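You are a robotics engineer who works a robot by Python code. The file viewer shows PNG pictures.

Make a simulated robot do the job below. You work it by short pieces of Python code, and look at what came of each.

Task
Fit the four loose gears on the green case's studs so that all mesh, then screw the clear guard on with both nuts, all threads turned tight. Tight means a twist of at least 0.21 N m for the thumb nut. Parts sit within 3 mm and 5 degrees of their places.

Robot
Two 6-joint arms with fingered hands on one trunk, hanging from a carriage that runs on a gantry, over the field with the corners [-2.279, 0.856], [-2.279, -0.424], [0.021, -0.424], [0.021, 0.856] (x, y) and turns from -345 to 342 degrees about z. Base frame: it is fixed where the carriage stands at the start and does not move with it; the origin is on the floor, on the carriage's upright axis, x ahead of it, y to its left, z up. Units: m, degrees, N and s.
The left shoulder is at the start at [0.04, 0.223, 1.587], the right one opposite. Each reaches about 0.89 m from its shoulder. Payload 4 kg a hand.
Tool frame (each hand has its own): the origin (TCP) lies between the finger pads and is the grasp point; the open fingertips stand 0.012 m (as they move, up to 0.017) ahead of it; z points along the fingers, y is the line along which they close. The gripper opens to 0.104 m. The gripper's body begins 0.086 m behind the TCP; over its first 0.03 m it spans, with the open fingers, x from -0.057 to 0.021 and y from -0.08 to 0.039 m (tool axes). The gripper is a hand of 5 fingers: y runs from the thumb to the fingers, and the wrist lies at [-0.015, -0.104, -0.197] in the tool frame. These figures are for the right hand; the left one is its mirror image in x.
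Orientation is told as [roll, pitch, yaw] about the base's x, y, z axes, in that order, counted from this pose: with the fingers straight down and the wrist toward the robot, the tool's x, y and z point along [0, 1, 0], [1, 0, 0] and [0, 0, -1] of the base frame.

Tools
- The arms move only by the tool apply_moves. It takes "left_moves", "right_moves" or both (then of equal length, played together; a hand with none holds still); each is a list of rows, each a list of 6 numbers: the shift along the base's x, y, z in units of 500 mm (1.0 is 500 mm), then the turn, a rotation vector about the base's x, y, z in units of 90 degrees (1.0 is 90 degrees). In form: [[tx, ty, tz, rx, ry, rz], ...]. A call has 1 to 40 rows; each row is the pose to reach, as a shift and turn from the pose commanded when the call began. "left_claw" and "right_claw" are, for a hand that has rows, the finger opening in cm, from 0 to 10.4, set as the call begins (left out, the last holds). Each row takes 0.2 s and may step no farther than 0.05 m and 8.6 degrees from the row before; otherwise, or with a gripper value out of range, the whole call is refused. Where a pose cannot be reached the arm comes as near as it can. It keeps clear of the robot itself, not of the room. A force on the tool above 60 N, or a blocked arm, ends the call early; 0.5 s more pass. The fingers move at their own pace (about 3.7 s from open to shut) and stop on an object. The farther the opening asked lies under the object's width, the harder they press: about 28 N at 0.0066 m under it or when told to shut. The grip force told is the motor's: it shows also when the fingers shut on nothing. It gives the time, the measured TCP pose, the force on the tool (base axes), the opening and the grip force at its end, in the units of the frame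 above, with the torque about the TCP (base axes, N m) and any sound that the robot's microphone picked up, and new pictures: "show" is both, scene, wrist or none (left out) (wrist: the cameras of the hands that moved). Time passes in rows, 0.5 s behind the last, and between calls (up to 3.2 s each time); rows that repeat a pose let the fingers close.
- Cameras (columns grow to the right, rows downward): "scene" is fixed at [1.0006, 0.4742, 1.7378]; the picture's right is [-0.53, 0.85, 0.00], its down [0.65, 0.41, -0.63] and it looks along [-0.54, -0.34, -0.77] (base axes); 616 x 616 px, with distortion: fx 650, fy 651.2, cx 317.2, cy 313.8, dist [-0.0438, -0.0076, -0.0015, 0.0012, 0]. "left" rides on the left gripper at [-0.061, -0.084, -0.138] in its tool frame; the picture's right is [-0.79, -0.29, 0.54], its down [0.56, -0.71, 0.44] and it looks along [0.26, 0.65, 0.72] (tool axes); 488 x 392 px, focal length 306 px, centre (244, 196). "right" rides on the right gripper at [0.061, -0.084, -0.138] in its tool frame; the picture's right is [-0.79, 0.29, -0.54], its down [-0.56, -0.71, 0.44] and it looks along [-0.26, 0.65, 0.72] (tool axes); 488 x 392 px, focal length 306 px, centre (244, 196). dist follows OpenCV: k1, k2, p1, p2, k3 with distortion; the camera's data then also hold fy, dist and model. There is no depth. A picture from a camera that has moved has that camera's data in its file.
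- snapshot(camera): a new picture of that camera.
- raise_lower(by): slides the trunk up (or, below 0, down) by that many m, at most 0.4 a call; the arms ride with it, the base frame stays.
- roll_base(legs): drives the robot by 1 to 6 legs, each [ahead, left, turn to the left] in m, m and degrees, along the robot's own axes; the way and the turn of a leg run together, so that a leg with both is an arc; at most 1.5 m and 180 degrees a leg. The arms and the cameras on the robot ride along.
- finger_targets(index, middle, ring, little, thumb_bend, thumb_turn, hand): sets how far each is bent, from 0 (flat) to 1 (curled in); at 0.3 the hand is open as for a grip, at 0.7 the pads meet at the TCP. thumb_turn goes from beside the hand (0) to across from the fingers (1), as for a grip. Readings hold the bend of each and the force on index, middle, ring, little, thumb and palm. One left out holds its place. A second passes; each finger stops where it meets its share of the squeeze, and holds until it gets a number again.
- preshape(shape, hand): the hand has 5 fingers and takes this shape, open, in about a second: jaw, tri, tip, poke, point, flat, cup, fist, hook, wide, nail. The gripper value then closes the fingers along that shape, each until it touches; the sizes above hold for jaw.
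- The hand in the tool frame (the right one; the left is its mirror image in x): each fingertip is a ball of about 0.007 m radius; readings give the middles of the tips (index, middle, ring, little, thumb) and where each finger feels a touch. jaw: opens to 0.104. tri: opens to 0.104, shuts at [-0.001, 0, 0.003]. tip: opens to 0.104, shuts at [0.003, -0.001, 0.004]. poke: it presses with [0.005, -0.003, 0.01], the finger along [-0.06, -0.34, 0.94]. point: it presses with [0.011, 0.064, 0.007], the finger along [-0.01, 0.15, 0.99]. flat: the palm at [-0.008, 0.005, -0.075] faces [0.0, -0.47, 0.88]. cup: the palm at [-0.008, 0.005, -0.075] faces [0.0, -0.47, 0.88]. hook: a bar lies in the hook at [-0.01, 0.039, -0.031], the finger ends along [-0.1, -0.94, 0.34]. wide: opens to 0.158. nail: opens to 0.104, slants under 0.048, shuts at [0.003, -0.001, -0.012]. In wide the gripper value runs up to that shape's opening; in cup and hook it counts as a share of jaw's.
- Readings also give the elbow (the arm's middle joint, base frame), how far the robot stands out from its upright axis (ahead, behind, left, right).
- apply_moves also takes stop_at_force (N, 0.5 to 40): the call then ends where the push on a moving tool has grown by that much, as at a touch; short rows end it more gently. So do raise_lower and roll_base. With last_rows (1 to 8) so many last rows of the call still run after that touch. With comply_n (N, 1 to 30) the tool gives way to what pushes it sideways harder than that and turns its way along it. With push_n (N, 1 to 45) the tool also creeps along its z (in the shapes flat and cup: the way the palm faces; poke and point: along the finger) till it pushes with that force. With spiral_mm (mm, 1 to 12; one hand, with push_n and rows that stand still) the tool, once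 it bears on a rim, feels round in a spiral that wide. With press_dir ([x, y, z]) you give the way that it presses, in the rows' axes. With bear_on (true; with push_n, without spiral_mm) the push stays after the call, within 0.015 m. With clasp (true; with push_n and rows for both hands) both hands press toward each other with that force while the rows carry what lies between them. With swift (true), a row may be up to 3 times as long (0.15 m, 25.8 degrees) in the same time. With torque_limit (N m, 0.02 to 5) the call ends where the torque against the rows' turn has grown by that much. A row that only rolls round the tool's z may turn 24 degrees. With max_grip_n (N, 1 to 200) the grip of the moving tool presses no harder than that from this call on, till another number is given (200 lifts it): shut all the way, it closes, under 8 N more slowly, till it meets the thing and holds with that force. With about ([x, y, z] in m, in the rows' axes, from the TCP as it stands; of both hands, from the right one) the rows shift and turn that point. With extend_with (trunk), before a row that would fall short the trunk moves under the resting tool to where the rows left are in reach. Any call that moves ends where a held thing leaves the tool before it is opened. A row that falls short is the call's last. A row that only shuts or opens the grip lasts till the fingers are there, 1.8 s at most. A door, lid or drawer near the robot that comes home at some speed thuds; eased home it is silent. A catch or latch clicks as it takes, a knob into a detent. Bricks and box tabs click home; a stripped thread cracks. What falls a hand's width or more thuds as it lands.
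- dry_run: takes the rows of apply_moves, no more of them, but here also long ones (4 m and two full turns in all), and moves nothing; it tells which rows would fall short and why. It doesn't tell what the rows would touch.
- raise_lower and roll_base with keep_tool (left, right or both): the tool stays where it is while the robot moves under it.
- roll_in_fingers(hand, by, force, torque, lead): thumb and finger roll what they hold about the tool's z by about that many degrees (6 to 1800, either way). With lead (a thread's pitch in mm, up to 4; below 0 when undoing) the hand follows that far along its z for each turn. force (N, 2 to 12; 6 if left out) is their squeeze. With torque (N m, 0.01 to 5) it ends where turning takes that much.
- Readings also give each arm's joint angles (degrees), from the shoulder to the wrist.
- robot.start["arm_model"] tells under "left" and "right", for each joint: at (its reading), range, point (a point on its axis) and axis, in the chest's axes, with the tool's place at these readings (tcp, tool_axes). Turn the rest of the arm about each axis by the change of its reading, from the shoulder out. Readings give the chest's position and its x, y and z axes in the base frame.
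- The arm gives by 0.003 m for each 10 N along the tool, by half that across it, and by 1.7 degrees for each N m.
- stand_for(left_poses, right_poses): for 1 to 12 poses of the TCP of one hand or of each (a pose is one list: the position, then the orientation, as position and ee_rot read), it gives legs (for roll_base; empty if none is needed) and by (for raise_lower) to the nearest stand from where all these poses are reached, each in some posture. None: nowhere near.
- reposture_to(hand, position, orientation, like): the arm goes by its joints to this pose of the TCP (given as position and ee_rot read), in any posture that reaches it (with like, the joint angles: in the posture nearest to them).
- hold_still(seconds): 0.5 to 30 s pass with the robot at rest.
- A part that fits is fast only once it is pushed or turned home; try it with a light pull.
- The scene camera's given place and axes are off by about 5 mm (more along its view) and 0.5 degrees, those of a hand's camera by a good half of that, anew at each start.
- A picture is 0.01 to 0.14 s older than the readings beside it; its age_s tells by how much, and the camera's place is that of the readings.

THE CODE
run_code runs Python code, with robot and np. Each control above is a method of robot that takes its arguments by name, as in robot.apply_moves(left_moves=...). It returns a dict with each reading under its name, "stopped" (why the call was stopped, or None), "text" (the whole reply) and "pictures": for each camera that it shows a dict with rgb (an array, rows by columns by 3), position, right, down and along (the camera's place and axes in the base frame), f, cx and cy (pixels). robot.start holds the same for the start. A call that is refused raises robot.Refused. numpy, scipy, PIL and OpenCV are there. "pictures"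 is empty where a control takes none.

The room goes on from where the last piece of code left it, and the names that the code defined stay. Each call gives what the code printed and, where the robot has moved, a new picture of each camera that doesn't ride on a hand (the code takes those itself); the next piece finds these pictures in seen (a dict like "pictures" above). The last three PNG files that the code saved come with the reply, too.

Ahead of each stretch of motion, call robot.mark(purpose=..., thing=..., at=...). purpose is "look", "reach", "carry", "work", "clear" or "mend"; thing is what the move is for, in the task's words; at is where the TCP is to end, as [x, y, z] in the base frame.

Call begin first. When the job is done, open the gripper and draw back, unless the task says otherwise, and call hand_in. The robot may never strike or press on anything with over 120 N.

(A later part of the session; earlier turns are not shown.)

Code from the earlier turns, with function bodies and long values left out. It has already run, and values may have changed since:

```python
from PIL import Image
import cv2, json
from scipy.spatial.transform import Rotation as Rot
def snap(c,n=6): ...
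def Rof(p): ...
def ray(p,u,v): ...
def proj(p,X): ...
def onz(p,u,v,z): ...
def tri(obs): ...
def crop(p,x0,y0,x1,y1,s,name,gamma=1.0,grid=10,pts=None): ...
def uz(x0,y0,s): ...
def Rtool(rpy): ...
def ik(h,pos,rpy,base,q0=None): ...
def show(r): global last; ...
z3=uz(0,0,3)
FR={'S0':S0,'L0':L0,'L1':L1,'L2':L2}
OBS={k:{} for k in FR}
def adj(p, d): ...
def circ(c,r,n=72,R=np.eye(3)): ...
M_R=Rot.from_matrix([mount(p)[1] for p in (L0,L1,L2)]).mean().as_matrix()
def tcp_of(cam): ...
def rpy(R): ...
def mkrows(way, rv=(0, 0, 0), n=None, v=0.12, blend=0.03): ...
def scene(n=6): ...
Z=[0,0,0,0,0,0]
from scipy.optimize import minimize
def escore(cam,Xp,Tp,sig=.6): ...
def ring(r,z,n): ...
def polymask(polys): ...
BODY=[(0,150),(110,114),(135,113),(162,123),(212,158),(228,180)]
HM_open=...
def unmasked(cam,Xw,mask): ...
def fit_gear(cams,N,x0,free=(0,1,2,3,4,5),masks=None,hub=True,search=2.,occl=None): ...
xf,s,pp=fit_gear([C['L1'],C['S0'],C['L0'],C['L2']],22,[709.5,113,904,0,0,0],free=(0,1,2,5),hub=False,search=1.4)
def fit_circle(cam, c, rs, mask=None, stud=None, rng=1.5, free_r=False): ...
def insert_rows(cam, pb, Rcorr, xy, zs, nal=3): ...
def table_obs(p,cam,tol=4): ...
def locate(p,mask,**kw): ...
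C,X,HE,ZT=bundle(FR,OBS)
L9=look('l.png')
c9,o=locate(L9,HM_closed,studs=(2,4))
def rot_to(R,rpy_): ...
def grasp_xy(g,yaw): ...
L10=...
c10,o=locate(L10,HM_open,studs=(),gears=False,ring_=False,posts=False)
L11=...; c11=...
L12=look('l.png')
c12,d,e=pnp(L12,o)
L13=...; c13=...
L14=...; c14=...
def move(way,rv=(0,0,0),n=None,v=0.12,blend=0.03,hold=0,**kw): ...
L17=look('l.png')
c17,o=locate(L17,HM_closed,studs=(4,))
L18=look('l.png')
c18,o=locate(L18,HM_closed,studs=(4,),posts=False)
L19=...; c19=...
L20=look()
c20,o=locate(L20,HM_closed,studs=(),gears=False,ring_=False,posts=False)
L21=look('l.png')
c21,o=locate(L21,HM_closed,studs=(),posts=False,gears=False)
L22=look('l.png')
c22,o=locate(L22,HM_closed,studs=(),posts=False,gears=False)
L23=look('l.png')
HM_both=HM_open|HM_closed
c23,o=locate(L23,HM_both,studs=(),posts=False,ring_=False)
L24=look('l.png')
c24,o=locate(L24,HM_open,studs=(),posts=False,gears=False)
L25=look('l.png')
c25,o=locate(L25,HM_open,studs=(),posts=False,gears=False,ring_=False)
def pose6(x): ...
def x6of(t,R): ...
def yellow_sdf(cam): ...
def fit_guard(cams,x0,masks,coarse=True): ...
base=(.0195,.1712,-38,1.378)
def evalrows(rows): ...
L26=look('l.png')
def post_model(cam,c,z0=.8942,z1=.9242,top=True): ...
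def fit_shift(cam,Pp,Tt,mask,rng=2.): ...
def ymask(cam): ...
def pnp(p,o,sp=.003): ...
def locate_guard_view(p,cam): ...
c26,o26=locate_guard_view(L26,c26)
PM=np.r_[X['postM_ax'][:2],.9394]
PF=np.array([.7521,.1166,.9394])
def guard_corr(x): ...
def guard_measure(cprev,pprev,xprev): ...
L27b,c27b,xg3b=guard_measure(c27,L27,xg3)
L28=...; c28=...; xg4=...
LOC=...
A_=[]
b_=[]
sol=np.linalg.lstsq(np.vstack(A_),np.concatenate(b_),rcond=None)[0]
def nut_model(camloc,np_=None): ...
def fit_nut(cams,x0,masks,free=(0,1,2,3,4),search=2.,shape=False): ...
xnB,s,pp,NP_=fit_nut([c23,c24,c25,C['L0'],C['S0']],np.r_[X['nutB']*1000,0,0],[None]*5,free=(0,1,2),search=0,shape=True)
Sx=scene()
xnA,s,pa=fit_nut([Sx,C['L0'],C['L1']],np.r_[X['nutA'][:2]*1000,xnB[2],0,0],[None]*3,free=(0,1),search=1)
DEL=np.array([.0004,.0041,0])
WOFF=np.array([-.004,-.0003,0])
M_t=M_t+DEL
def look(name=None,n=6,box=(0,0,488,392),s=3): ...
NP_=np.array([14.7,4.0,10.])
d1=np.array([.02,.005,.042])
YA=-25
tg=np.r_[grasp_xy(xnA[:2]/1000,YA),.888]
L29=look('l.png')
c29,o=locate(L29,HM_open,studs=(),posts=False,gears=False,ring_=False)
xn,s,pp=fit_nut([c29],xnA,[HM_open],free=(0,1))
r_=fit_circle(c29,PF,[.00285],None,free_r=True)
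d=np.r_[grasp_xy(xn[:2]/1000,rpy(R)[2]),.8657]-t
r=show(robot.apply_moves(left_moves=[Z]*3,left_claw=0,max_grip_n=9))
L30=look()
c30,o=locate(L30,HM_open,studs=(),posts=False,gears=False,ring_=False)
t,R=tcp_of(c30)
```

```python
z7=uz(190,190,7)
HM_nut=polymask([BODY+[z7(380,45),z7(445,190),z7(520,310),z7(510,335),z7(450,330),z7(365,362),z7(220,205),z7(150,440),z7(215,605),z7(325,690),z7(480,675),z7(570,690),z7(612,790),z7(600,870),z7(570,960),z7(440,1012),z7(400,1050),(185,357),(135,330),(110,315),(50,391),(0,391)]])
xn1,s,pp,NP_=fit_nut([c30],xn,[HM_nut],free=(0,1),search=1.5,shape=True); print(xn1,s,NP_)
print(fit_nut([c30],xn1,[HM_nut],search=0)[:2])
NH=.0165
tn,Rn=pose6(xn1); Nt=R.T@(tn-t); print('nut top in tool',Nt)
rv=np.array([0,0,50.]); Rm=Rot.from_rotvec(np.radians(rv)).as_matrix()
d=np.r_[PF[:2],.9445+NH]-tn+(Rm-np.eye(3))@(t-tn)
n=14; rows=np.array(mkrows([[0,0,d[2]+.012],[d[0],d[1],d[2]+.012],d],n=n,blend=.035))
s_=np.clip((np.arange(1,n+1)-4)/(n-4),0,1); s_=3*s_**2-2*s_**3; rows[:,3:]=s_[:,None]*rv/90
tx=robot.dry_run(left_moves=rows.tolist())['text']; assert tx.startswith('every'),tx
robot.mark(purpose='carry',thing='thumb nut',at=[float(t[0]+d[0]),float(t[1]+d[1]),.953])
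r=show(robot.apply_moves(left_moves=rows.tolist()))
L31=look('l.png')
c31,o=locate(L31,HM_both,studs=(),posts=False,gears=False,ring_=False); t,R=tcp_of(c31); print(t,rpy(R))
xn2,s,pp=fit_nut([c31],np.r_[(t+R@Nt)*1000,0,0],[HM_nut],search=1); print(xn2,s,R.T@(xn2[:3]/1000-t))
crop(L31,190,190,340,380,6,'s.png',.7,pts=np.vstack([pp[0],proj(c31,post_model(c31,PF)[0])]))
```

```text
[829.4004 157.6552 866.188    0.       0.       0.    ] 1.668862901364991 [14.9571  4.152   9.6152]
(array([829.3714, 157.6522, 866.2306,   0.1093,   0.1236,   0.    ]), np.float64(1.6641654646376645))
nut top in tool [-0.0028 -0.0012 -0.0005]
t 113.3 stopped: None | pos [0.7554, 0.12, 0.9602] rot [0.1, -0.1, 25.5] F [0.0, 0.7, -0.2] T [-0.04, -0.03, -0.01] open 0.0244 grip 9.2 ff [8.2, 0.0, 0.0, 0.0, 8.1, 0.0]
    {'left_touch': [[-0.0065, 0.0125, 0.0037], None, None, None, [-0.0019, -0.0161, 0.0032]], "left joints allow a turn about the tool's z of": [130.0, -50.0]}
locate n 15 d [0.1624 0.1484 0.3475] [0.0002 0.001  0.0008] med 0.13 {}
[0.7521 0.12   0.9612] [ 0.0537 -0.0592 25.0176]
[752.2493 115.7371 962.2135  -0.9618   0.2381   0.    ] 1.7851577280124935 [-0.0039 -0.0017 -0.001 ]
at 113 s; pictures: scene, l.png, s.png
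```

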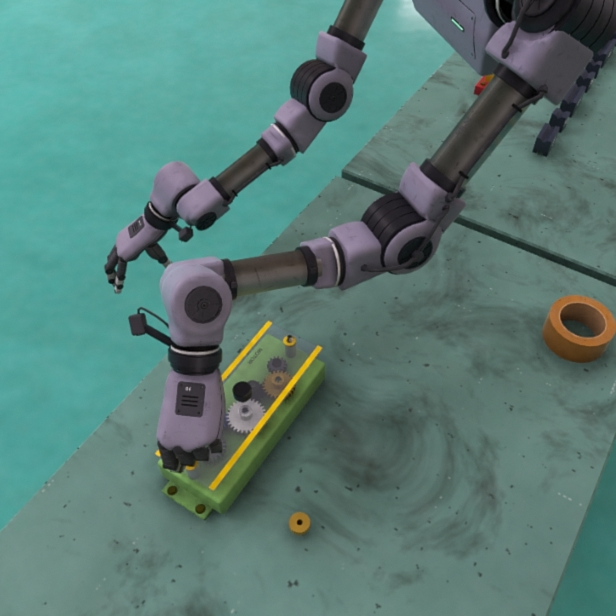

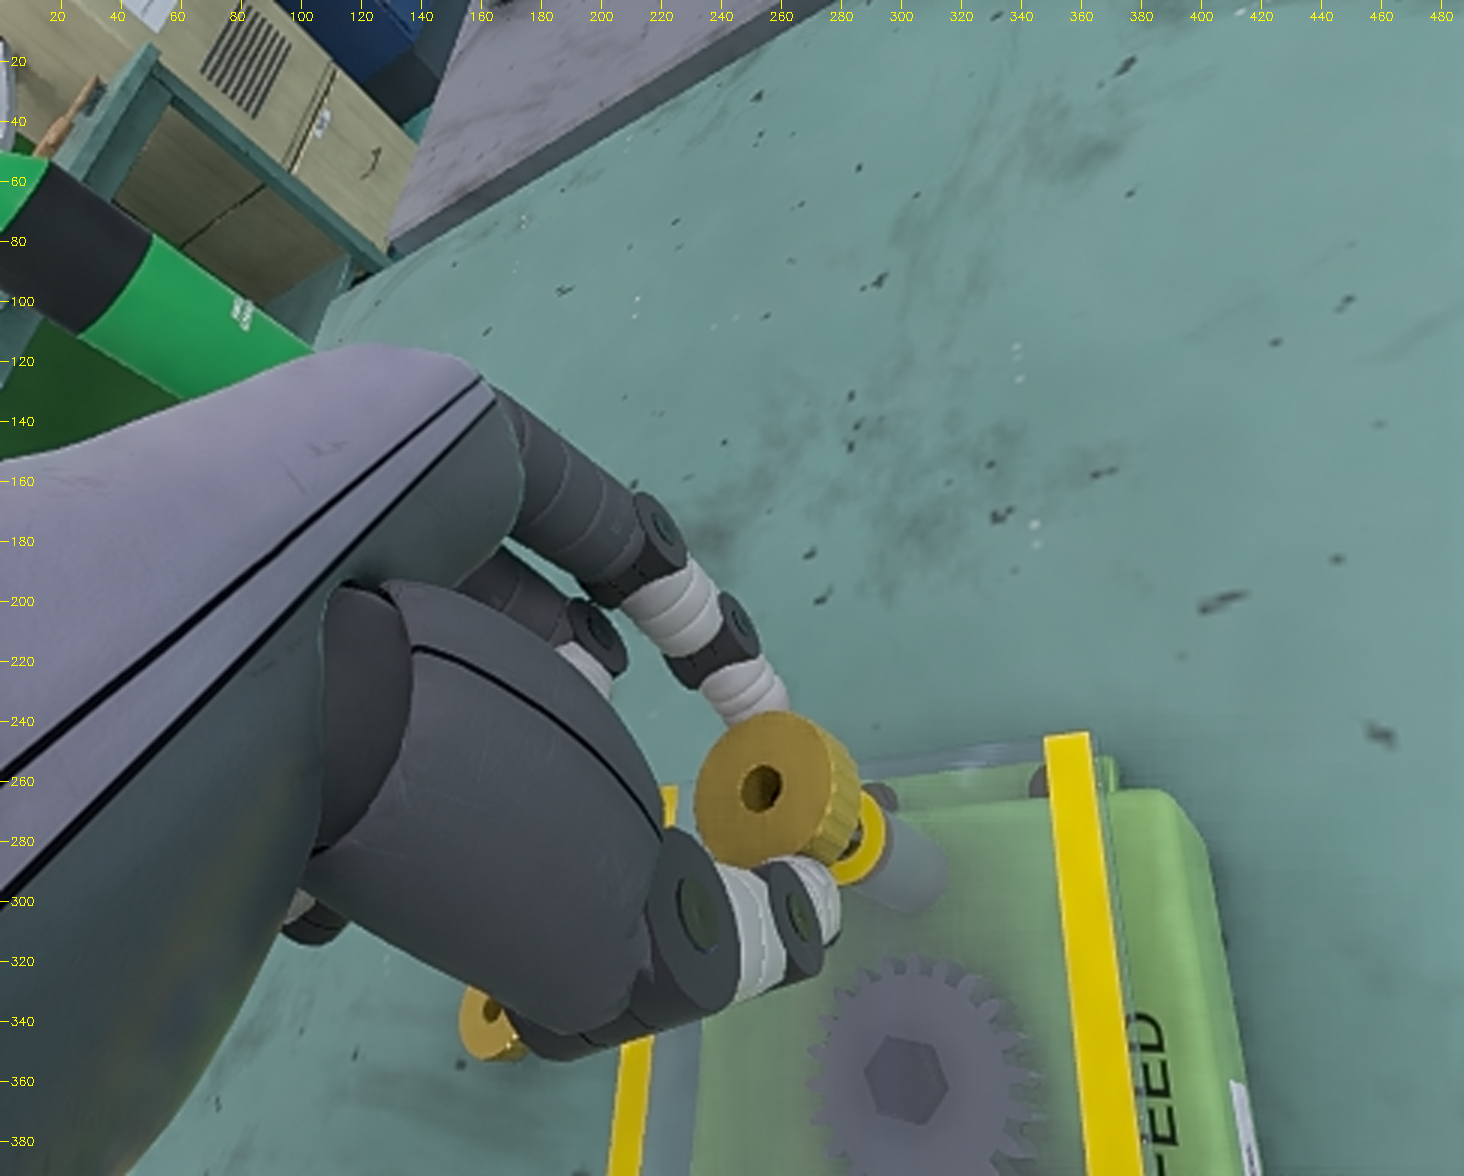

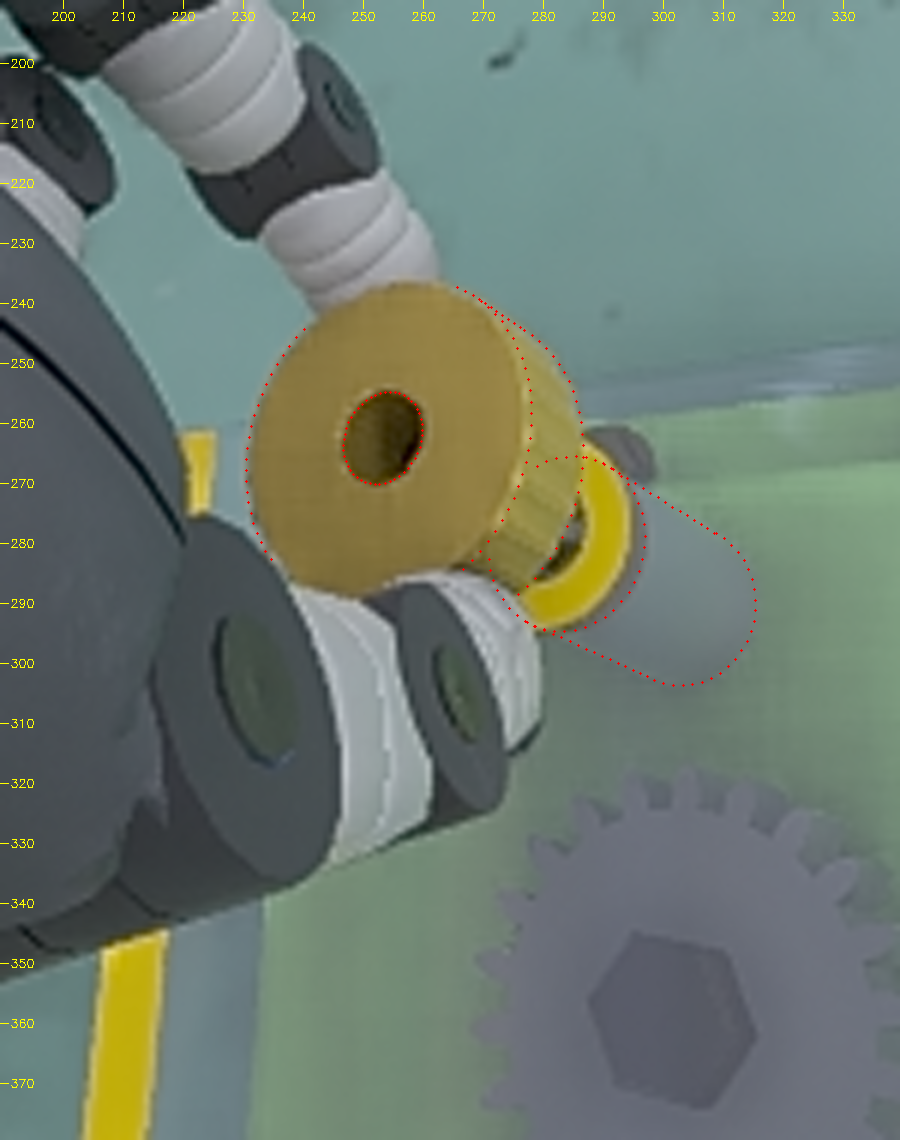

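```python
Sx=scene()
xgf,s,pj=fit_guard([Sx,c29],xg4,[None,HM_open],coarse=False); print('guard at rest',xgf,s)
t_,R_=pose6(xgf); X['ringF']=t_+R_@[.1241,0,0]; X['ringM']=t_+R_@[-.1241,0,0]; print(X['ringF'],X['ringM'])
PF=np.array([.7521,.1167,.939])
def with_nut(cam,x,mask):
    t_,R_=pose6(x); pts=np.vstack([proj(cam,circ([0,0,z],.0162)@R_.T+t_) for z in (0,-.0105)])
    m=np.zeros((392,488),np.uint8); cv2.fillConvexPoly(m,cv2.convexHull(pts.round().astype(np.int32)),1); return mask|(m>0)
def refine_F(p,cam,x):
    m=with_nut(cam,x,HM_nut); o=table_obs(p,cam,2.)
    y,s,_=fit_gear([cam],22,xf,free=(0,1,5),masks=[m],hub=False,search=.7); o['feed']=tuple(proj(cam,y[:3]/1000)[0]); print('feed',y[:2]-xf[:2],y[5],s)
    Pp,Tt=ring(.0101,0,72)
    if unmasked(cam,Pp+X['ringF'],m).mean()>.3:
        v,s=fit_shift(cam,Pp+X['ringF'],Tt,m,1.); print('ring',v,s); o['ringF']=tuple(proj(cam,X['ringF']+np.r_[v,0]/1000)[0])
    Pp,Tt=post_model(cam,PF,.8935,.9234); k=Pp[:,2]<.921; v,s=fit_shift(cam,Pp[k],Tt[k],m|ymask(cam),1.); print('post',v,s)
    cam,d,e=pnp(p,o); print(np.degrees(d[:3]),d[3:],{k:v for k,v in e.items() if k[:2]!='t_'},np.median(list(e.values()))); return cam
c31=refine_F(L31,c31,xn2); t,R=tcp_of(c31)
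xn2,s,pp=fit_nut([c31],xn2,[HM_nut],search=0); print(xn2,s)
xn2b,s,pp=fit_nut([c31],np.r_[xn2[:2],t[2]*1000+.5,xn2[3:5]],[HM_nut],free=(0,1,3,4),search=0); print(xn2b,s)
xn2=(xn2+xn2b)/2
tn,Rn=pose6(xn2); pb=tn-Rn@[0,0,NH]; rv=np.r_[-xn2[3:5],0]; print(pb,rv)
if np.linalg.norm(pb[:2]-PF[:2])<.0025:
    zs=[.9443,.9428,.9414,.9403,.9395,.9388,.9381,.9374,.9367,.936,.9353,.9346,.934]
    r=show(robot.apply_moves(left_moves=insert_rows(c31,pb,rv,PF[:2],zs,nal=2),stop_at_force=3))
    L32=look()
    c32,o=locate(L32,HM_both,studs=(),posts=False,gears=False,ring_=False); t,R=tcp_of(c32)
    xn3,s,pp=fit_nut([c32],np.r_[(t+R@Nt)*1000,0,0],[HM_nut],search=1.5)
    c32=refine_F(L32,c32,xn3); t,R=tcp_of(c32); xn3,s,pp=fit_nut([c32],xn3,[HM_nut],search=0); tn,Rn=pose6(xn3); print(xn3,s,R.T@(tn-t),'bottom',tn-Rn@[0,0,NH])
    crop(L32,190,190,340,380,6,'s.png',.7,pts=pp[0])
```

```text
guard at rest [628.3707 116.3791 928.7143  -0.1042   0.0287   0.2898] 1.8655870264858427
[0.7525 0.117  0.9287] [0.5043 0.1158 0.9288]
feed [0.0245 0.3226] -2.6819492600312653 0.6765098132922701
ring [-0.0404  0.2261] 2.0637295712309203
post [0.0872 0.1083] 0.6073032753429946
[0.1855 0.0749 0.3393] [0.0006 0.0011 0.0009] {'feed': 0.2, 'ringF': 0.11} 0.11
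[752.2643 115.5701 961.9894  -0.8883   0.1861   0.    ] 1.7853790266615532
[752.4098 115.8555 961.5176  -0.7655  -0.2319   0.    ] 1.7828176983535127
[0.7523 0.1155 0.9453] [0.8269 0.0229 0.    ]
t 116.0 stopped: None | pos [0.7547, 0.1197, 0.9508] rot [0.4, -0.1, 25.5] F [-0.3, -1.2, -0.9] T [0.0, 0.0, 0.01] open 0.0241 grip 8.8 ff [8.2, 0.0, 0.1, 0.0, 8.1, 0.0]
    {'left_touch': [[-0.0066, 0.0133, 0.0047], None, None, None, [-0.0009, -0.0164, 0.0036]], "left joints allow a turn about the tool's z of": [130.0, -50.0]}
locate n 15 d [-0.0227  0.0514  0.0021] [-0.0001 -0.001  -0.0001] med 0.1 {}
feed [0.0362 0.5676] -2.712758745415889 0.7167544141216167
post [0.0443 0.215 ] 0.6866602610520233
[ 0.0519 -0.0896 -0.0277] [ 0.0008 -0.0006 -0.0001] {'feed': 0.21} 0.115
[751.8093 116.8308 950.7222  -1.1873   0.4068   0.    ] 1.660941943754448 [-0.0031 -0.0013 -0.0005] bottom [0.7517 0.1165 0.9342]
at 116 s; pictures: scene, s.png
```

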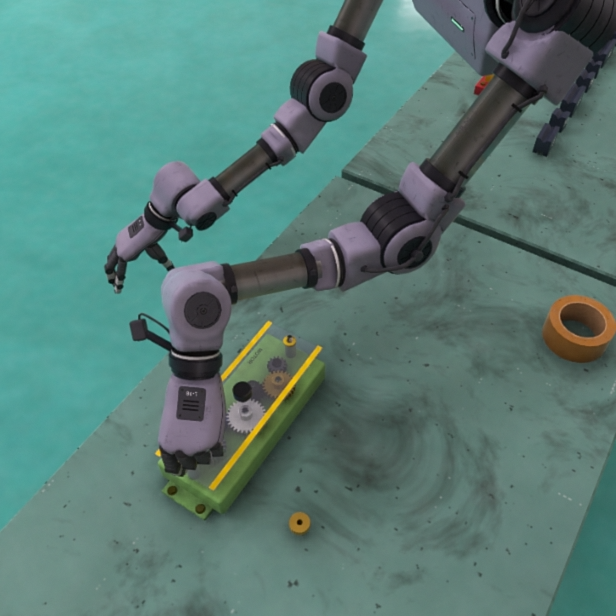

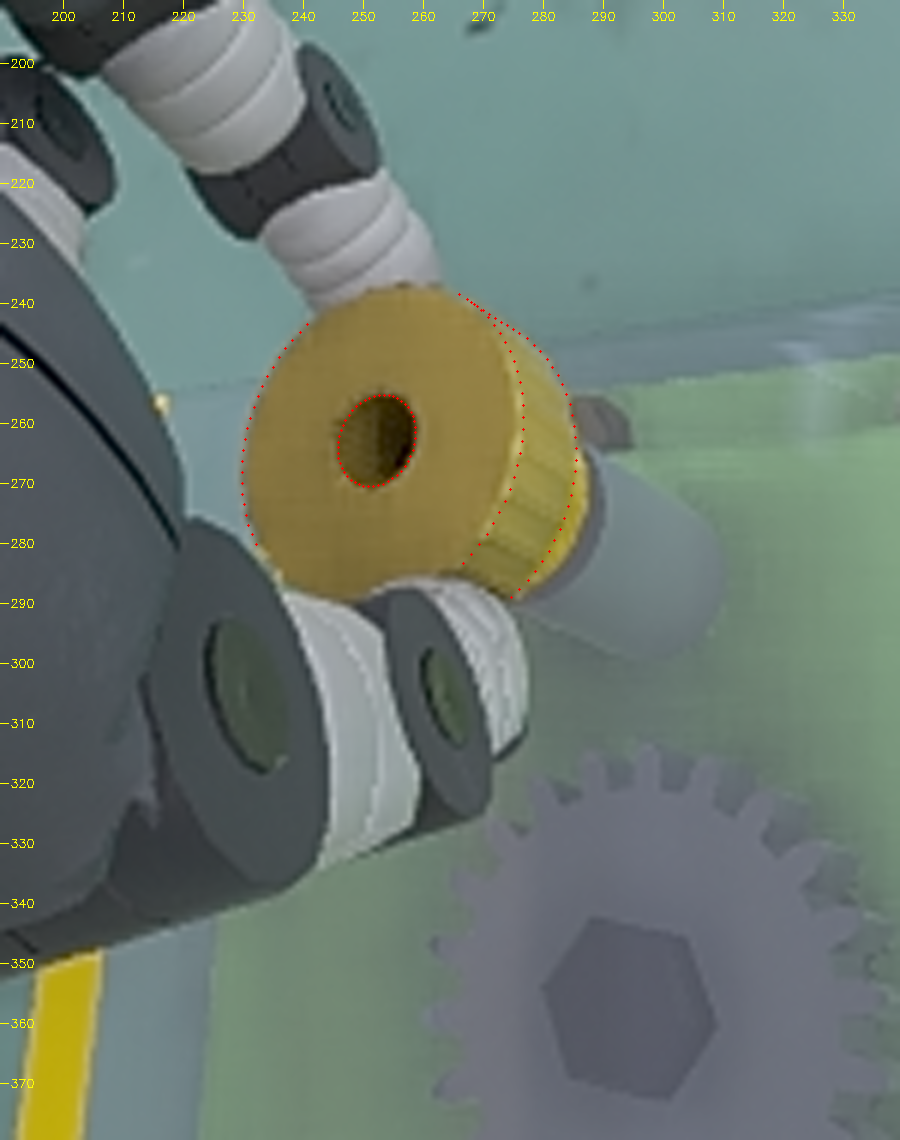

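```python
def nut_state(which='F',name='s.png'):
    p=look(); c,o=locate(p,HM_both,studs=(),posts=False,gears=False,ring_=False); t,R=tcp_of(c)
    x,s,pp=fit_nut([c],np.r_[(t+R@Nt)*1000,0,0],[HM_nut],search=3)
    c=(refine_F if which=='F' else refine_M)(p,c,x); t,R=tcp_of(c); x,s,pp=fit_nut([c],x,[HM_nut],search=0); tn,Rn=pose6(x)
    P_=PF if which=='F' else PM
    o_,d_=ray(c,*proj(c,tn)[0]); k=((P_-o_)[:2]@d_[:2])/(d_[:2]@d_[:2]); za=o_+k*d_
    print('nut',x[:5],round(s,2),'in tool',R.T@(tn-t),'| top on axis',za,'| tcp',t,rpy(R))
    crop(p,190,190,340,380,5,name,.7,pts=pp[0]); return p,c,x
rows=[[0.0002/.5,0,-z/.5,0,0,0] for z in np.arange(1,10)*.0005]
r=show(robot.apply_moves(left_moves=rows,stop_at_force=2.5))
L33,c33,xn4=nut_state()
```

```text
t 117.0 stopped: stopped in row 2 (left hand): the force on the tool changed by as much as was asked; the commanded pose now lies on the row's line, as far along as the tool got | pos [0.7547, 0.1195, 0.9504] rot [0.4, -0.1, 25.4] F [1.4, -0.5, -3.3] T [-0.02, 0.0, -0.02] open 0.024 grip 8.7 ff [8.9, 0.0, 0.0, 0.1, 7.5, 0.0]
    {'left_touch': [[-0.0063, 0.0133, 0.0039], None, None, None, [-0.0007, -0.0157, 0.0027]], "left joints allow a turn about the tool's z of": [130.0, -50.0], 'stopped in row 2 (left hand)': "the force on the tool changed by as much as was asked; the commanded pose now lies on the row's line, as far along as the tool got"}
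locate n 15 d [-0.0112  0.0164 -0.0083] [ 0.0002 -0.001  -0.    ] med 0.09 {}
feed [0.0348 0.4332] -2.6842761085585165 0.7004716550881724
post [0.0859 0.2687] 0.6529107032633611
[ 0.0481 -0.092  -0.0318] [ 0.0008 -0.0006  0.    ] {'feed': 0.15} 0.115
nut [752.1917 116.537  949.7241  -0.4751  -0.041 ] 1.8 in tool [-0.0033 -0.001  -0.0001] | top on axis [0.7522 0.1166 0.9496] | tcp [0.7517 0.1199 0.9497] [ 0.5473 -0.1197 25.3816]
at 117 s; pictures: scene, s.png
```

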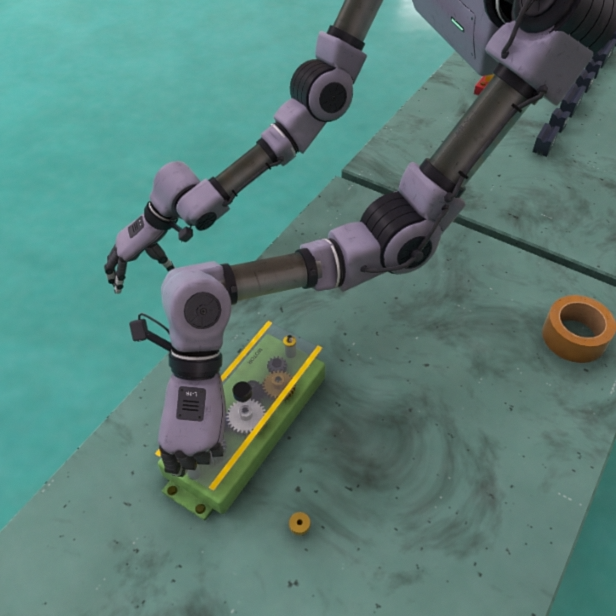

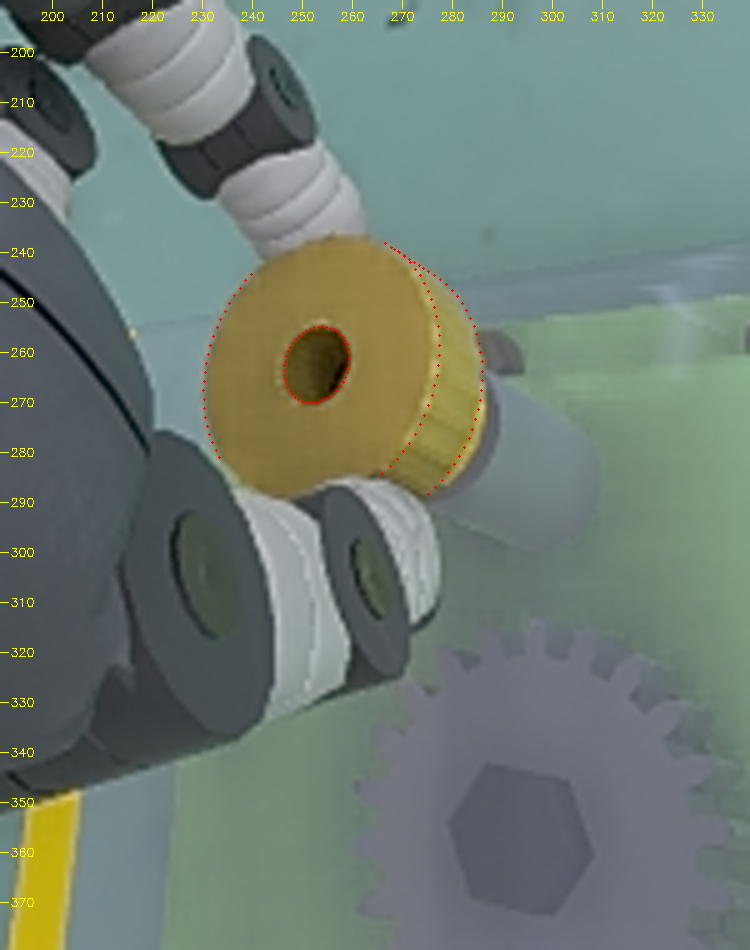

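```python
robot.mark(purpose='work',thing='thumb nut',at=[.7547,.1195,.945])
r=show(robot.roll_in_fingers(hand='left',by=720,force=6,torque=0.3,lead=1.25))
print(r['text'])
L34,c34,xn5=nut_state()
```

```text
t 176.4 stopped: None | pos [0.7545, 0.1167, 0.9487] rot [1.4, 0.3, -35.2] F [0.0, -0.2, -0.6] T [0.01, 0.01, 0.02] open 0.033 grip 0.1 ff [0.0, 0.0, 0.1, 0.0, 0.0, 0.0]
    {'left_mean force': [0.07, 0.17, -0.02], 'right_mean force': [-0.04, -0.04, -0.19], 'fingers rolled': 720.0, 'strokes': 9}
time: 176.4
left_position: [0.7545, 0.1167, 0.9487]
left_ee_rot: [1.4, 0.3, -35.2]
left_ft_force: [0.0, -0.2, -0.6]
left_mean force: [0.07, 0.17, -0.02]
left_ft_torque: [0.01, 0.01, 0.02]
left_opening: 0.033
left_grip_force: 0.1
left_shape: tip
left_bend: [0.58, 0.94, 0.96, 0.97, 0.58, 1.0]
left_finger forces: [0.0, 0.0, 0.1, 0.0, 0.0, 0.0]
left_fingertips: [[-0.008, 0.0224, 0.0035], [0.0101, -0.0046, -0.0486], [0.0258, -0.007, -0.0567], [0.0422, -0.0104, -0.0642], [0.0006, -0.0253, 0.0036]]
left_joint angles: [25.4, 17.5, 0.0, 79.1, 15.4, -68.3, -1.0]
left_elbow: [0.3853, 0.2997, 1.0951]
right_position: [0.4342, -0.2916, 0.7697]
right_ee_rot: [0.0, 0.0, -38.0]
right_ft_force: [0.7, -0.1, -0.6]
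right_mean force: [-0.04, -0.04, -0.19]
right_ft_torque: [-0.01, -0.02, 0.01]
right_opening: 0.1038
right_grip_force: 0.1
right_shape: jaw
right_bend: [0.3, 0.3, 0.3, 0.3, 0.3, 0.98]
right_finger forces: [0.1, 0.1, 0.0, 0.0, 0.0, 0.0]
right_fingertips: [[0.0107, 0.058, 0.0027], [-0.0092, 0.0595, 0.0041], [-0.0313, 0.059, 0.0005], [-0.0548, 0.0553, -0.0183], [-0.0001, -0.059, 0.0016]]
right_joint angles: [28.2, -15.1, 0.0, 37.9, -28.8, -32.1, 22.6]
right_elbow: [0.1128, -0.0719, 1.0977]
trunk travel left (down, up): [-0.55, 0.25]
robot x, y, heading: [0.0206, 0.1721, -38.0]
stands out: [0.689, 0.094, 0.471, 0.291]
chest position: [0.0191, 0.1712, 1.3779]
chest axes: [[0.7878, -0.6159, 0.0], [0.6159, 0.7878, 0.0], [0.0, 0.0, 1.0]]
fingers rolled: 720.0
strokes: 9
locate n 12 d [-0.0349  0.0004 -0.015 ] [-0.0004 -0.0014 -0.0004] med 0.07 {}
feed [0.0441 0.051 ] -2.7323520524676685 0.8230944394849169
post [ 0.084  -0.0696] 0.5750210445134687
[-0.0364 -0.0205 -0.0147] [-0.0002 -0.0014 -0.0004] {'feed': 0.02} 0.06
nut [753.1188 116.5844 946.1369   0.4925  -0.3732] 1.81 in tool [0.0008 0.0027 0.0023] | top on axis [0.7521 0.1165 0.9475] | tcp [0.7505 0.1174 0.9484] [  1.5186   0.3453 -35.1389]
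at 176 s; pictures: scene, s.png
```

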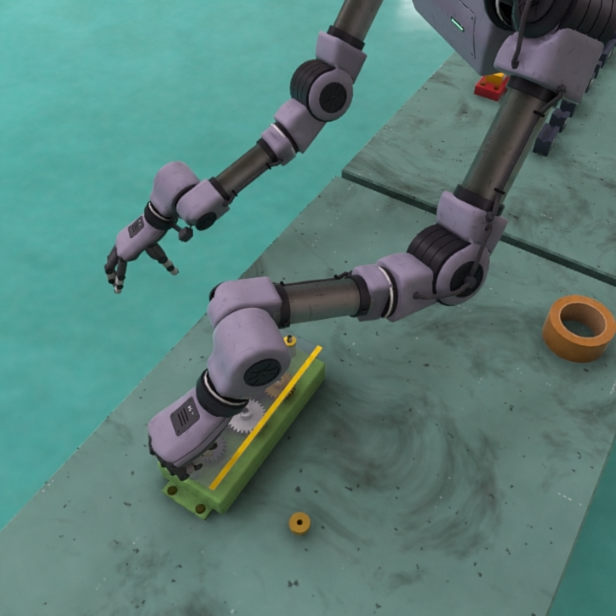

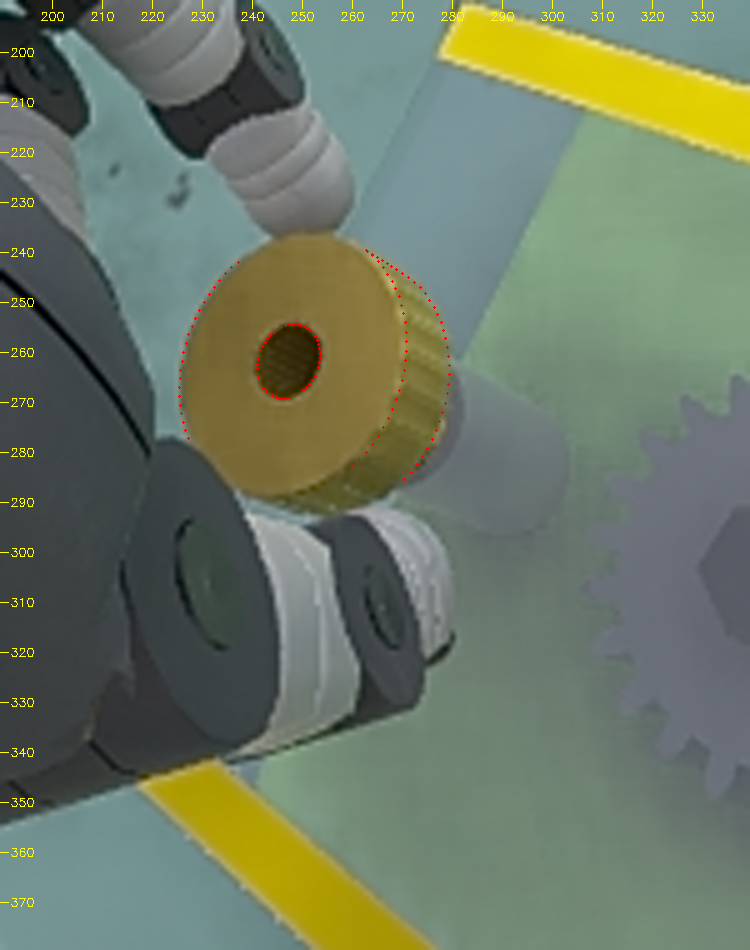

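```python
r=show(robot.roll_in_fingers(hand='left',by=1260,force=6,torque=0.3,lead=1.25))
print([l for l in r['text'].split('\n') if not l.startswith(('right','chest'))])
L35,c35,xn6=nut_state()
```

```text
t 235.8 stopped: None | pos [0.7554, 0.1168, 0.9489] rot [1.5, 0.1, -86.1] F [-0.5, -0.9, -0.2] T [0.03, -0.06, 0.0] open 0.0345 grip 0.1 ff [0.0, 0.0, 0.0, 0.0, 0.0, 0.0]
    {'left_mean force': [-0.09, -0.2, -0.66], 'right_mean force': [0.09, 0.03, -0.33], 'fingers rolled': 710.0, 'strokes': 8}
['time: 235.8', 'left_position: [0.7554, 0.1168, 0.9489]', 'left_ee_rot: [1.5, 0.1, -86.1]', 'left_ft_force: [-0.5, -0.9, -0.2]', 'left_mean force: [-0.09, -0.2, -0.66]', 'left_ft_torque: [0.03, -0.06, 0.0]', 'left_opening: 0.0345', 'left_grip_force: 0.1', 'left_shape: tip', 'left_bend: [0.57, 0.93, 0.95, 0.96, 0.57, 1.0]', 'left_finger forces: [0.0, 0.0, 0.0, 0.0, 0.0, 0.0]', 'left_fingertips: [[-0.0084, 0.0244, 0.0042], [0.0095, -0.0035, -0.0482], [0.0257, -0.007, -0.0569], [0.0423, -0.0095, -0.0618], [0.0002, -0.0264, 0.0031]]', 'left_joint angles: [38.1, 24.7, 0.0, 60.4, 50.7, -80.4, -60.4]', 'left_elbow: [0.4454, 0.3017, 1.1484]', 'trunk travel left (down, up): [-0.55, 0.25]', 'robot x, y, heading: [0.0206, 0.1721, -38.0]', 'stands out: [0.689, 0.094, 0.549, 0.291]', 'fingers rolled: 710.0', 'strokes: 8']
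locate n 10 d [-0.0058  0.009   0.0552] [-0.0001  0.0015  0.0002] med 0.04 {}
feed [-0.0517  0.0876] -2.6633218194299157 1.036166814253733
post [ 0.0592 -0.1985] 0.5528603401502543
[-0.0272  0.0371  0.0606] [-0.0003  0.0014  0.0002] {'feed': 0.03} 0.03
nut [752.3622 116.3429 944.6106   0.2801  -0.0718] 1.97 in tool [0.0009 0.0017 0.0038] | top on axis [0.7521 0.1167 0.9452] | tcp [0.7512 0.118  0.9484] [  1.4762   0.101  -86.0053]
at 236 s; pictures: scene, s.png
```

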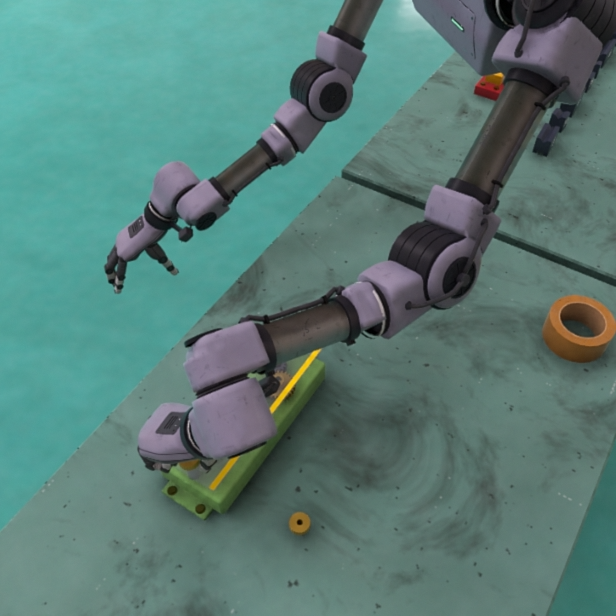

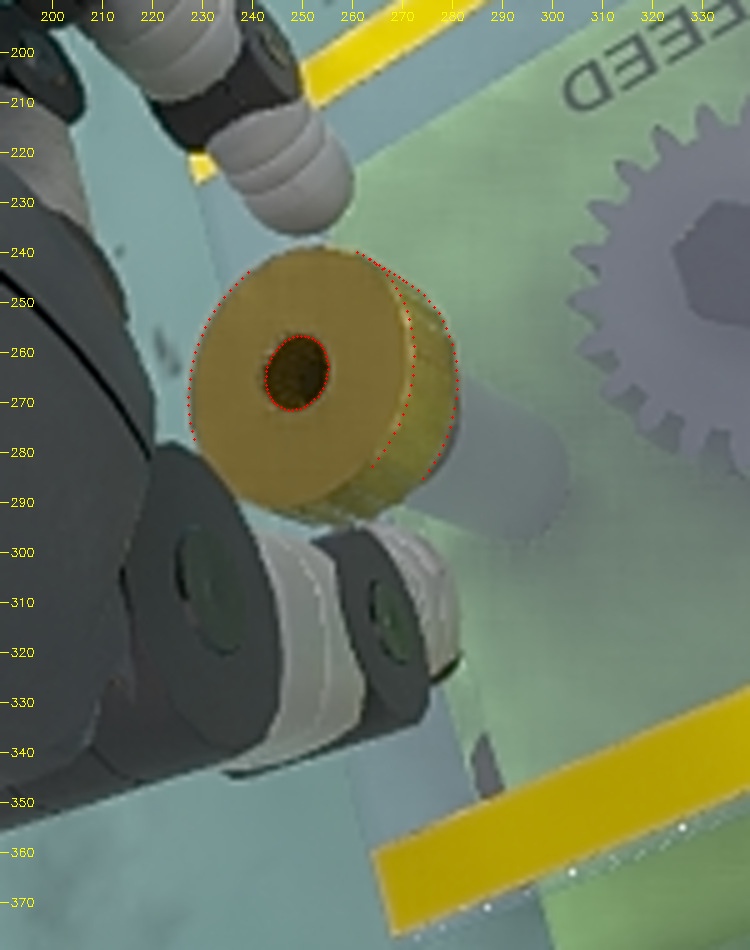

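```python
def prof(total,step=8.3):
    n=int(np.ceil(abs(total)/step))+1
    while True:
        w=np.minimum(np.minimum(np.arange(1,n+1),np.arange(n,0,-1))/2.2,1); w/=w.sum()
        if w.max()*abs(total)<=step: return np.cumsum(w)
        n+=1
PINCH=np.array([-.0034,-.0010,0])
def wind_rows(t,R,axis,yaw,z,nal=3):
    e0=rpy(R); off0=Rtool([0,0,e0[2]]).T@(np.r_[axis[:2],t[2]]-t); rows=[]
    for i,s in enumerate(prof(yaw-e0[2])):
        k=min(1,(i+1)/nal); y_=e0[2]+s*(yaw-e0[2]); Rk=Rtool([e0[0]*(1-k),e0[1]*(1-k),y_])
        p=np.r_[axis[:2],t[2]+(z-t[2])*s]-Rtool([0,0,y_])@(off0+(PINCH-off0)*k)
        rows.append(list((p-t)/.5)+list(np.degrees(Rot.from_matrix(Rk@R.T).as_rotvec())/90))
    return rows
def run(rows,**kw):
    tx=robot.dry_run(left_moves=rows)['text']; assert tx.startswith('every'),tx
    return show(robot.apply_moves(left_moves=rows,**kw))
t,R=tcp_of(c35)
r=run(wind_rows(t,R,PF,30,.9440),left_claw=3.9)
Nt=np.array([-.0034,-.001,-.001])
L36,c36,xn7=nut_state(); print(r['left_fingertips'])
```

```text
t 239.5 stopped: None | pos [0.7542, 0.1187, 0.9427] rot [0.0, -0.2, 30.2] F [-0.1, -0.2, -0.5] T [0.02, 0.01, 0.02] open 0.0365 grip 0.1 ff [0.0, 0.0, 0.1, 0.1, 0.0, 0.0]
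    {"left joints allow a turn about the tool's z of": [130.0, -40.0]}
locate n 16 d [0.3098 0.3231 0.0523] [-0.0012  0.0001 -0.0001] med 0.14 {}
feed [0.2219 0.1038] -2.8126689933754787 0.709624299140863
post [0.181  0.0947] 0.6328881228020257
[0.3457 0.3124 0.0354] [-0.0011  0.0003 -0.0002] {'feed': 0.27} 0.13
nut [752.2534 116.5349 944.8461  -0.1749   0.2875] 1.77 in tool [-0.002  -0.0005 -0.0015] | top on axis [0.7523 0.1166 0.9447] | tcp [0.7517 0.1185 0.9434] [-0.3937 -0.3126 29.9277]
[[-0.0082, 0.0252, 0.0037], [0.0095, -0.0035, -0.0482], [0.0257, -0.007, -0.0569], [0.0423, -0.0095, -0.0618], [0.0004, -0.0272, 0.0028]]
at 239 s; pictures: scene, s.png
```

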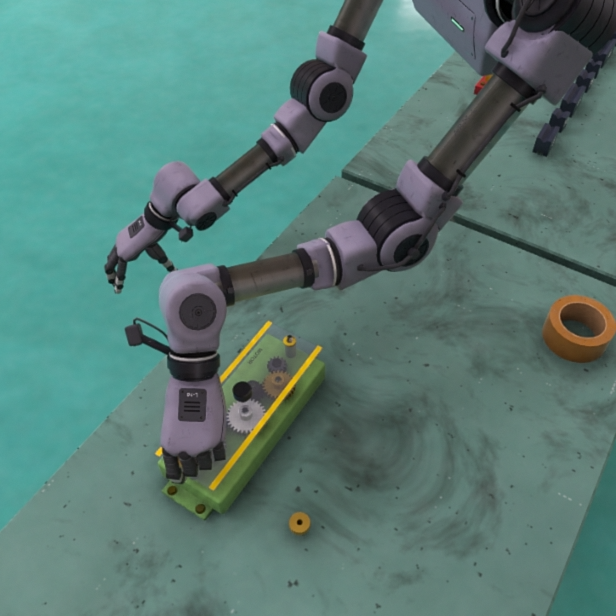

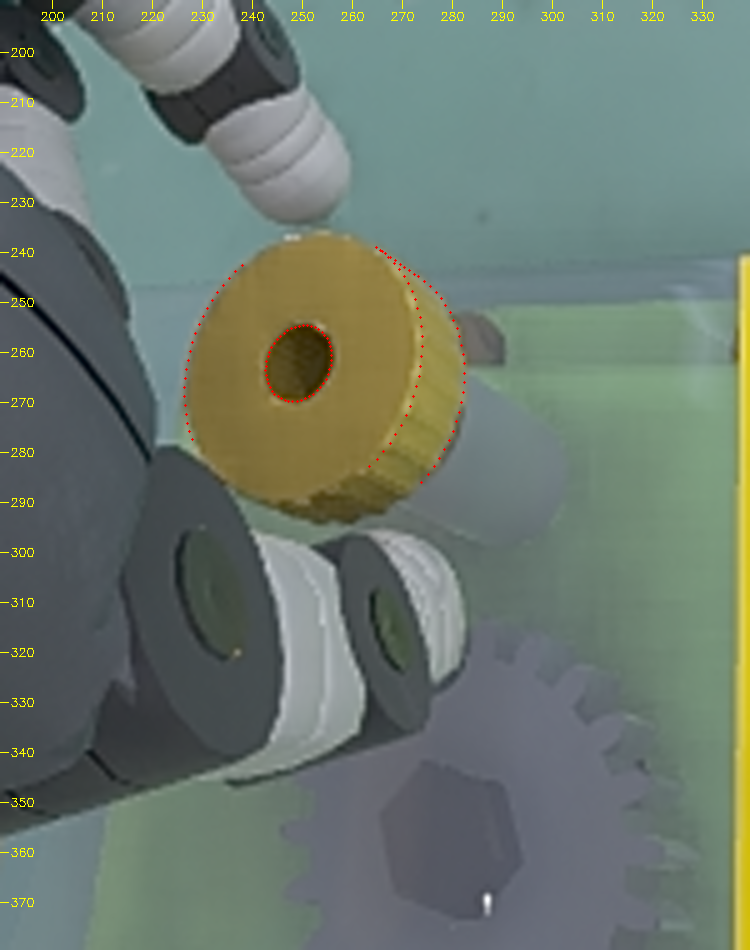

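```python
def grip_nut(cam,axis,ztop,N=22):
    t,R=tcp_of(cam); d=np.r_[axis[:2],ztop-.0006]-R@PINCH-t; print('recentre',d); assert np.linalg.norm(d)<.004
    return show(robot.apply_moves(left_moves=[list(d/.5)+[0,0,0]]*4,left_claw=0,max_grip_n=N))
def turn(deg,step,limit):
    R=Rtool(last['left_ee_rot']); off=R@PINCH; rows=[]
    for s in prof(deg,step):
        Rm=Rot.from_euler('z',-deg*s,degrees=True).as_matrix(); d=off-Rm@off+[0,0,-.00125*deg*s/360]; rows.append(list(d/.5)+[0,0,-deg*s/90])
    return run(rows,torque_limit=limit)
r=grip_nut(c36,PF,.9448)
r=turn(120,7,.14); print(r['left_fingertips'])
L37,c37,xn8=nut_state()
```

```text
recentre [-0.0004  0.0017  0.0008]
t 240.7 stopped: None | pos [0.7542, 0.1192, 0.9432] rot [0.0, -0.1, 30.1] F [-1.2, -2.2, -0.4] T [0.0, 0.02, 0.02] open 0.0238 grip 10.4 ff [11.1, 0.0, 0.0, 0.0, 12.1, 0.1]
    {'left_mean force': [-0.11, -0.5, 0.35], 'left_touch': [[-0.0063, 0.0143, 0.0043], None, None, None, [0.0003, -0.0152, 0.0035]], 'right_mean force': [0.05, -0.03, -0.13], "left joints allow a turn about the tool's z of": [130.0, -50.0]}
t 244.6 stopped: stopped in row 16 (left hand): the torque grew by the amount asked; the commanded pose is now the measured one | pos [0.7595, 0.1163, 0.9438] rot [0.0, -0.3, -68.4] F [-2.0, 0.0, -0.2] T [-0.04, 0.01, 0.15] open 0.0214 grip 21.4 ff [20.9, 0.1, 0.1, 0.0, 20.9, 0.1]
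    {'left_touch': [[-0.0076, 0.0139, 0.0037], None, None, None, [-0.0007, -0.0136, 0.0028]], "left joints allow a turn about the tool's z of": [30.0, -140.0], 'stopped in row 16 (left hand)': 'the torque grew by the amount asked; the commanded pose is now the measured one'}
[[-0.0071, 0.0178, 0.0044], [0.009, -0.0028, -0.0588], [0.0268, -0.0044, -0.0664], [0.0419, -0.0068, -0.0709], [0.0, -0.0196, 0.003]]
locate n 9 d [-0.117   0.0446 -0.0214] [ 0.0007  0.0002 -0.0006] med 0.1 {}
feed [0.049  0.1784] -2.779211267667227 1.0186625481506477
post [0.1386 0.4043] 0.4994667360943578
[-0.1677  0.0406 -0.0126] [ 0.0007 -0.0001 -0.0006] {'feed': 0.06} 0.08499999999999999
nut [752.0472 116.7061 945.0263   1.0168  -0.0496] 1.78 in tool [-0.0037  0.0003 -0.0016] | top on axis [0.7521 0.1167 0.945 ] | tcp [0.7553 0.1183 0.9434] [  0.0065  -0.2376 -68.4085]
at 245 s; pictures: scene, s.png
```

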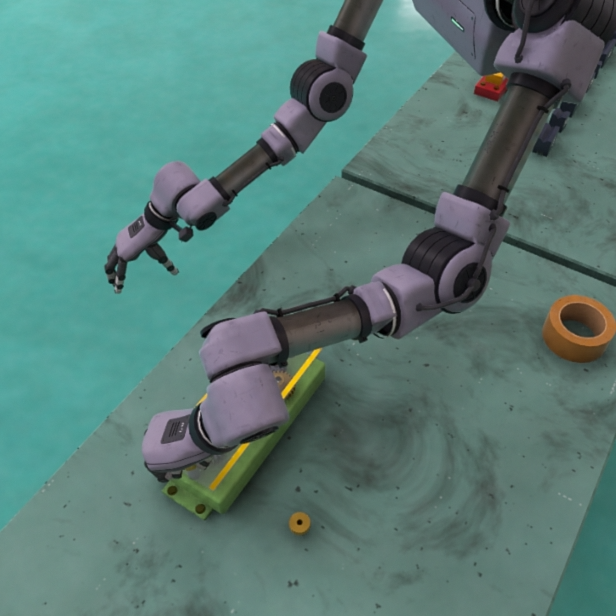

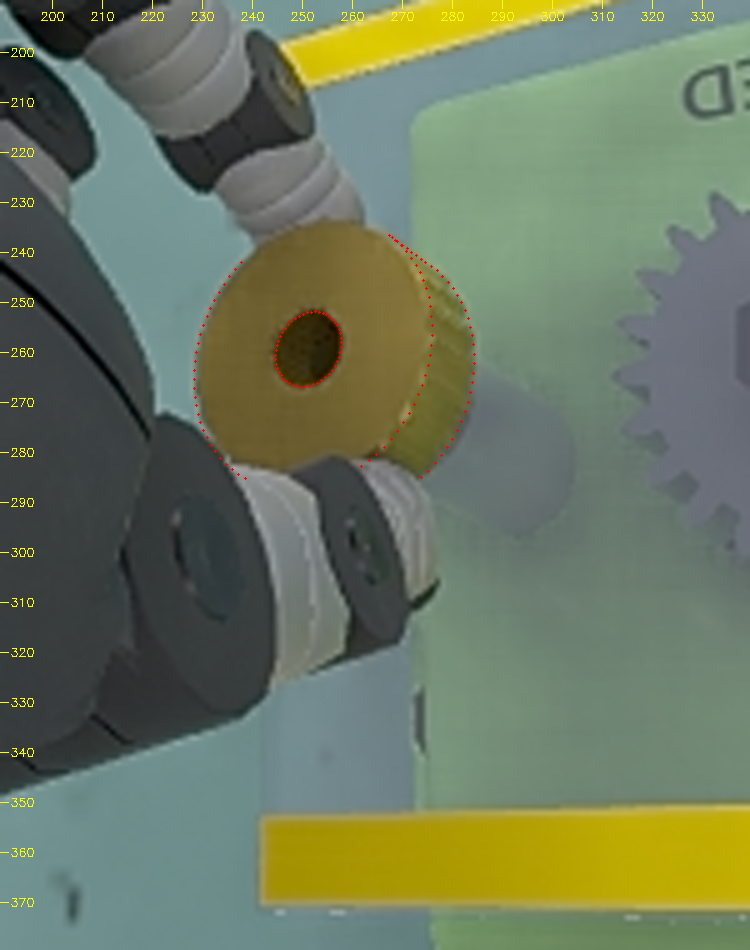

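```python
r=turn(28,2,.16); print(r['left_fingertips'])
```

```text
t 248.4 stopped: stopped in row 9 (left hand): the torque grew by the amount asked; the commanded pose is now the measured one | pos [0.7592, 0.1175, 0.9429] rot [0.1, -0.5, -82.2] F [-1.7, -0.8, -0.7] T [-0.01, -0.02, 0.27] open 0.0213 grip 22.1 ff [21.9, 0.0, 0.1, 0.0, 21.8, 0.1]
    {'left_touch': [[-0.0066, 0.0142, 0.0039], None, None, None, [0.0, -0.0136, 0.0026]], "left joints allow a turn about the tool's z of": [20.0, -160.0], 'stopped in row 9 (left hand)': 'the torque grew by the amount asked; the commanded pose is now the measured one'}
[[-0.0071, 0.0178, 0.0044], [0.009, -0.0028, -0.0588], [0.0268, -0.0044, -0.0664], [0.0419, -0.0068, -0.0709], [0.0014, -0.0192, 0.0032]]
at 248 s; pictures: scene
```

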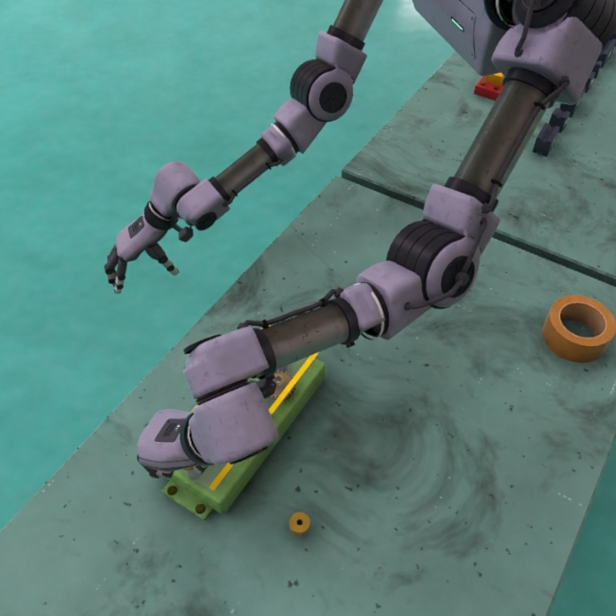

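```python
r=turn(5,2,.09); print(r['left_fingertips'])
L38,c38,xn9=nut_state()
```

```text
t 249.8 stopped: None | pos [0.761, 0.1145, 0.9437] rot [0.2, -0.6, -87.3] F [3.2, -2.0, -0.1] T [-0.05, 0.0, 0.17] open 0.0202 grip 22.3 ff [19.9, 0.1, 0.0, 0.1, 17.4, 0.0]
    {'left_touch': [[-0.0071, 0.0132, 0.0042], None, None, None, [0.004, -0.0116, 0.0025]], "left joints allow a turn about the tool's z of": [10.0, -160.0]}
[[-0.007, 0.0171, 0.0033], [0.009, -0.0028, -0.0588], [0.0268, -0.0044, -0.0664], [0.0419, -0.0068, -0.0709], [0.0061, -0.0161, 0.0026]]
locate n 11 d [-0.0123 -0.0949 -0.0369] [ 0.0001  0.0018 -0.0007] med 0.07 {}
feed [0.0316 0.0401] -2.7078424858829804 1.0508553107599687
post [ 0.1211 -0.2002] 0.560986487101216
[-0.0261 -0.0937 -0.0355] [ 0.0001  0.0017 -0.0007] {'feed': 0.02} 0.05
nut [752.5866 115.9626 943.8497  -0.1297  -0.0607] 1.94 in tool [-0.005   0.0005 -0.0006] | top on axis [0.7521 0.1167 0.945 ] | tcp [0.7576 0.1168 0.9433] [  0.1304  -0.6536 -87.196 ]
at 250 s; pictures: scene, s.png
```

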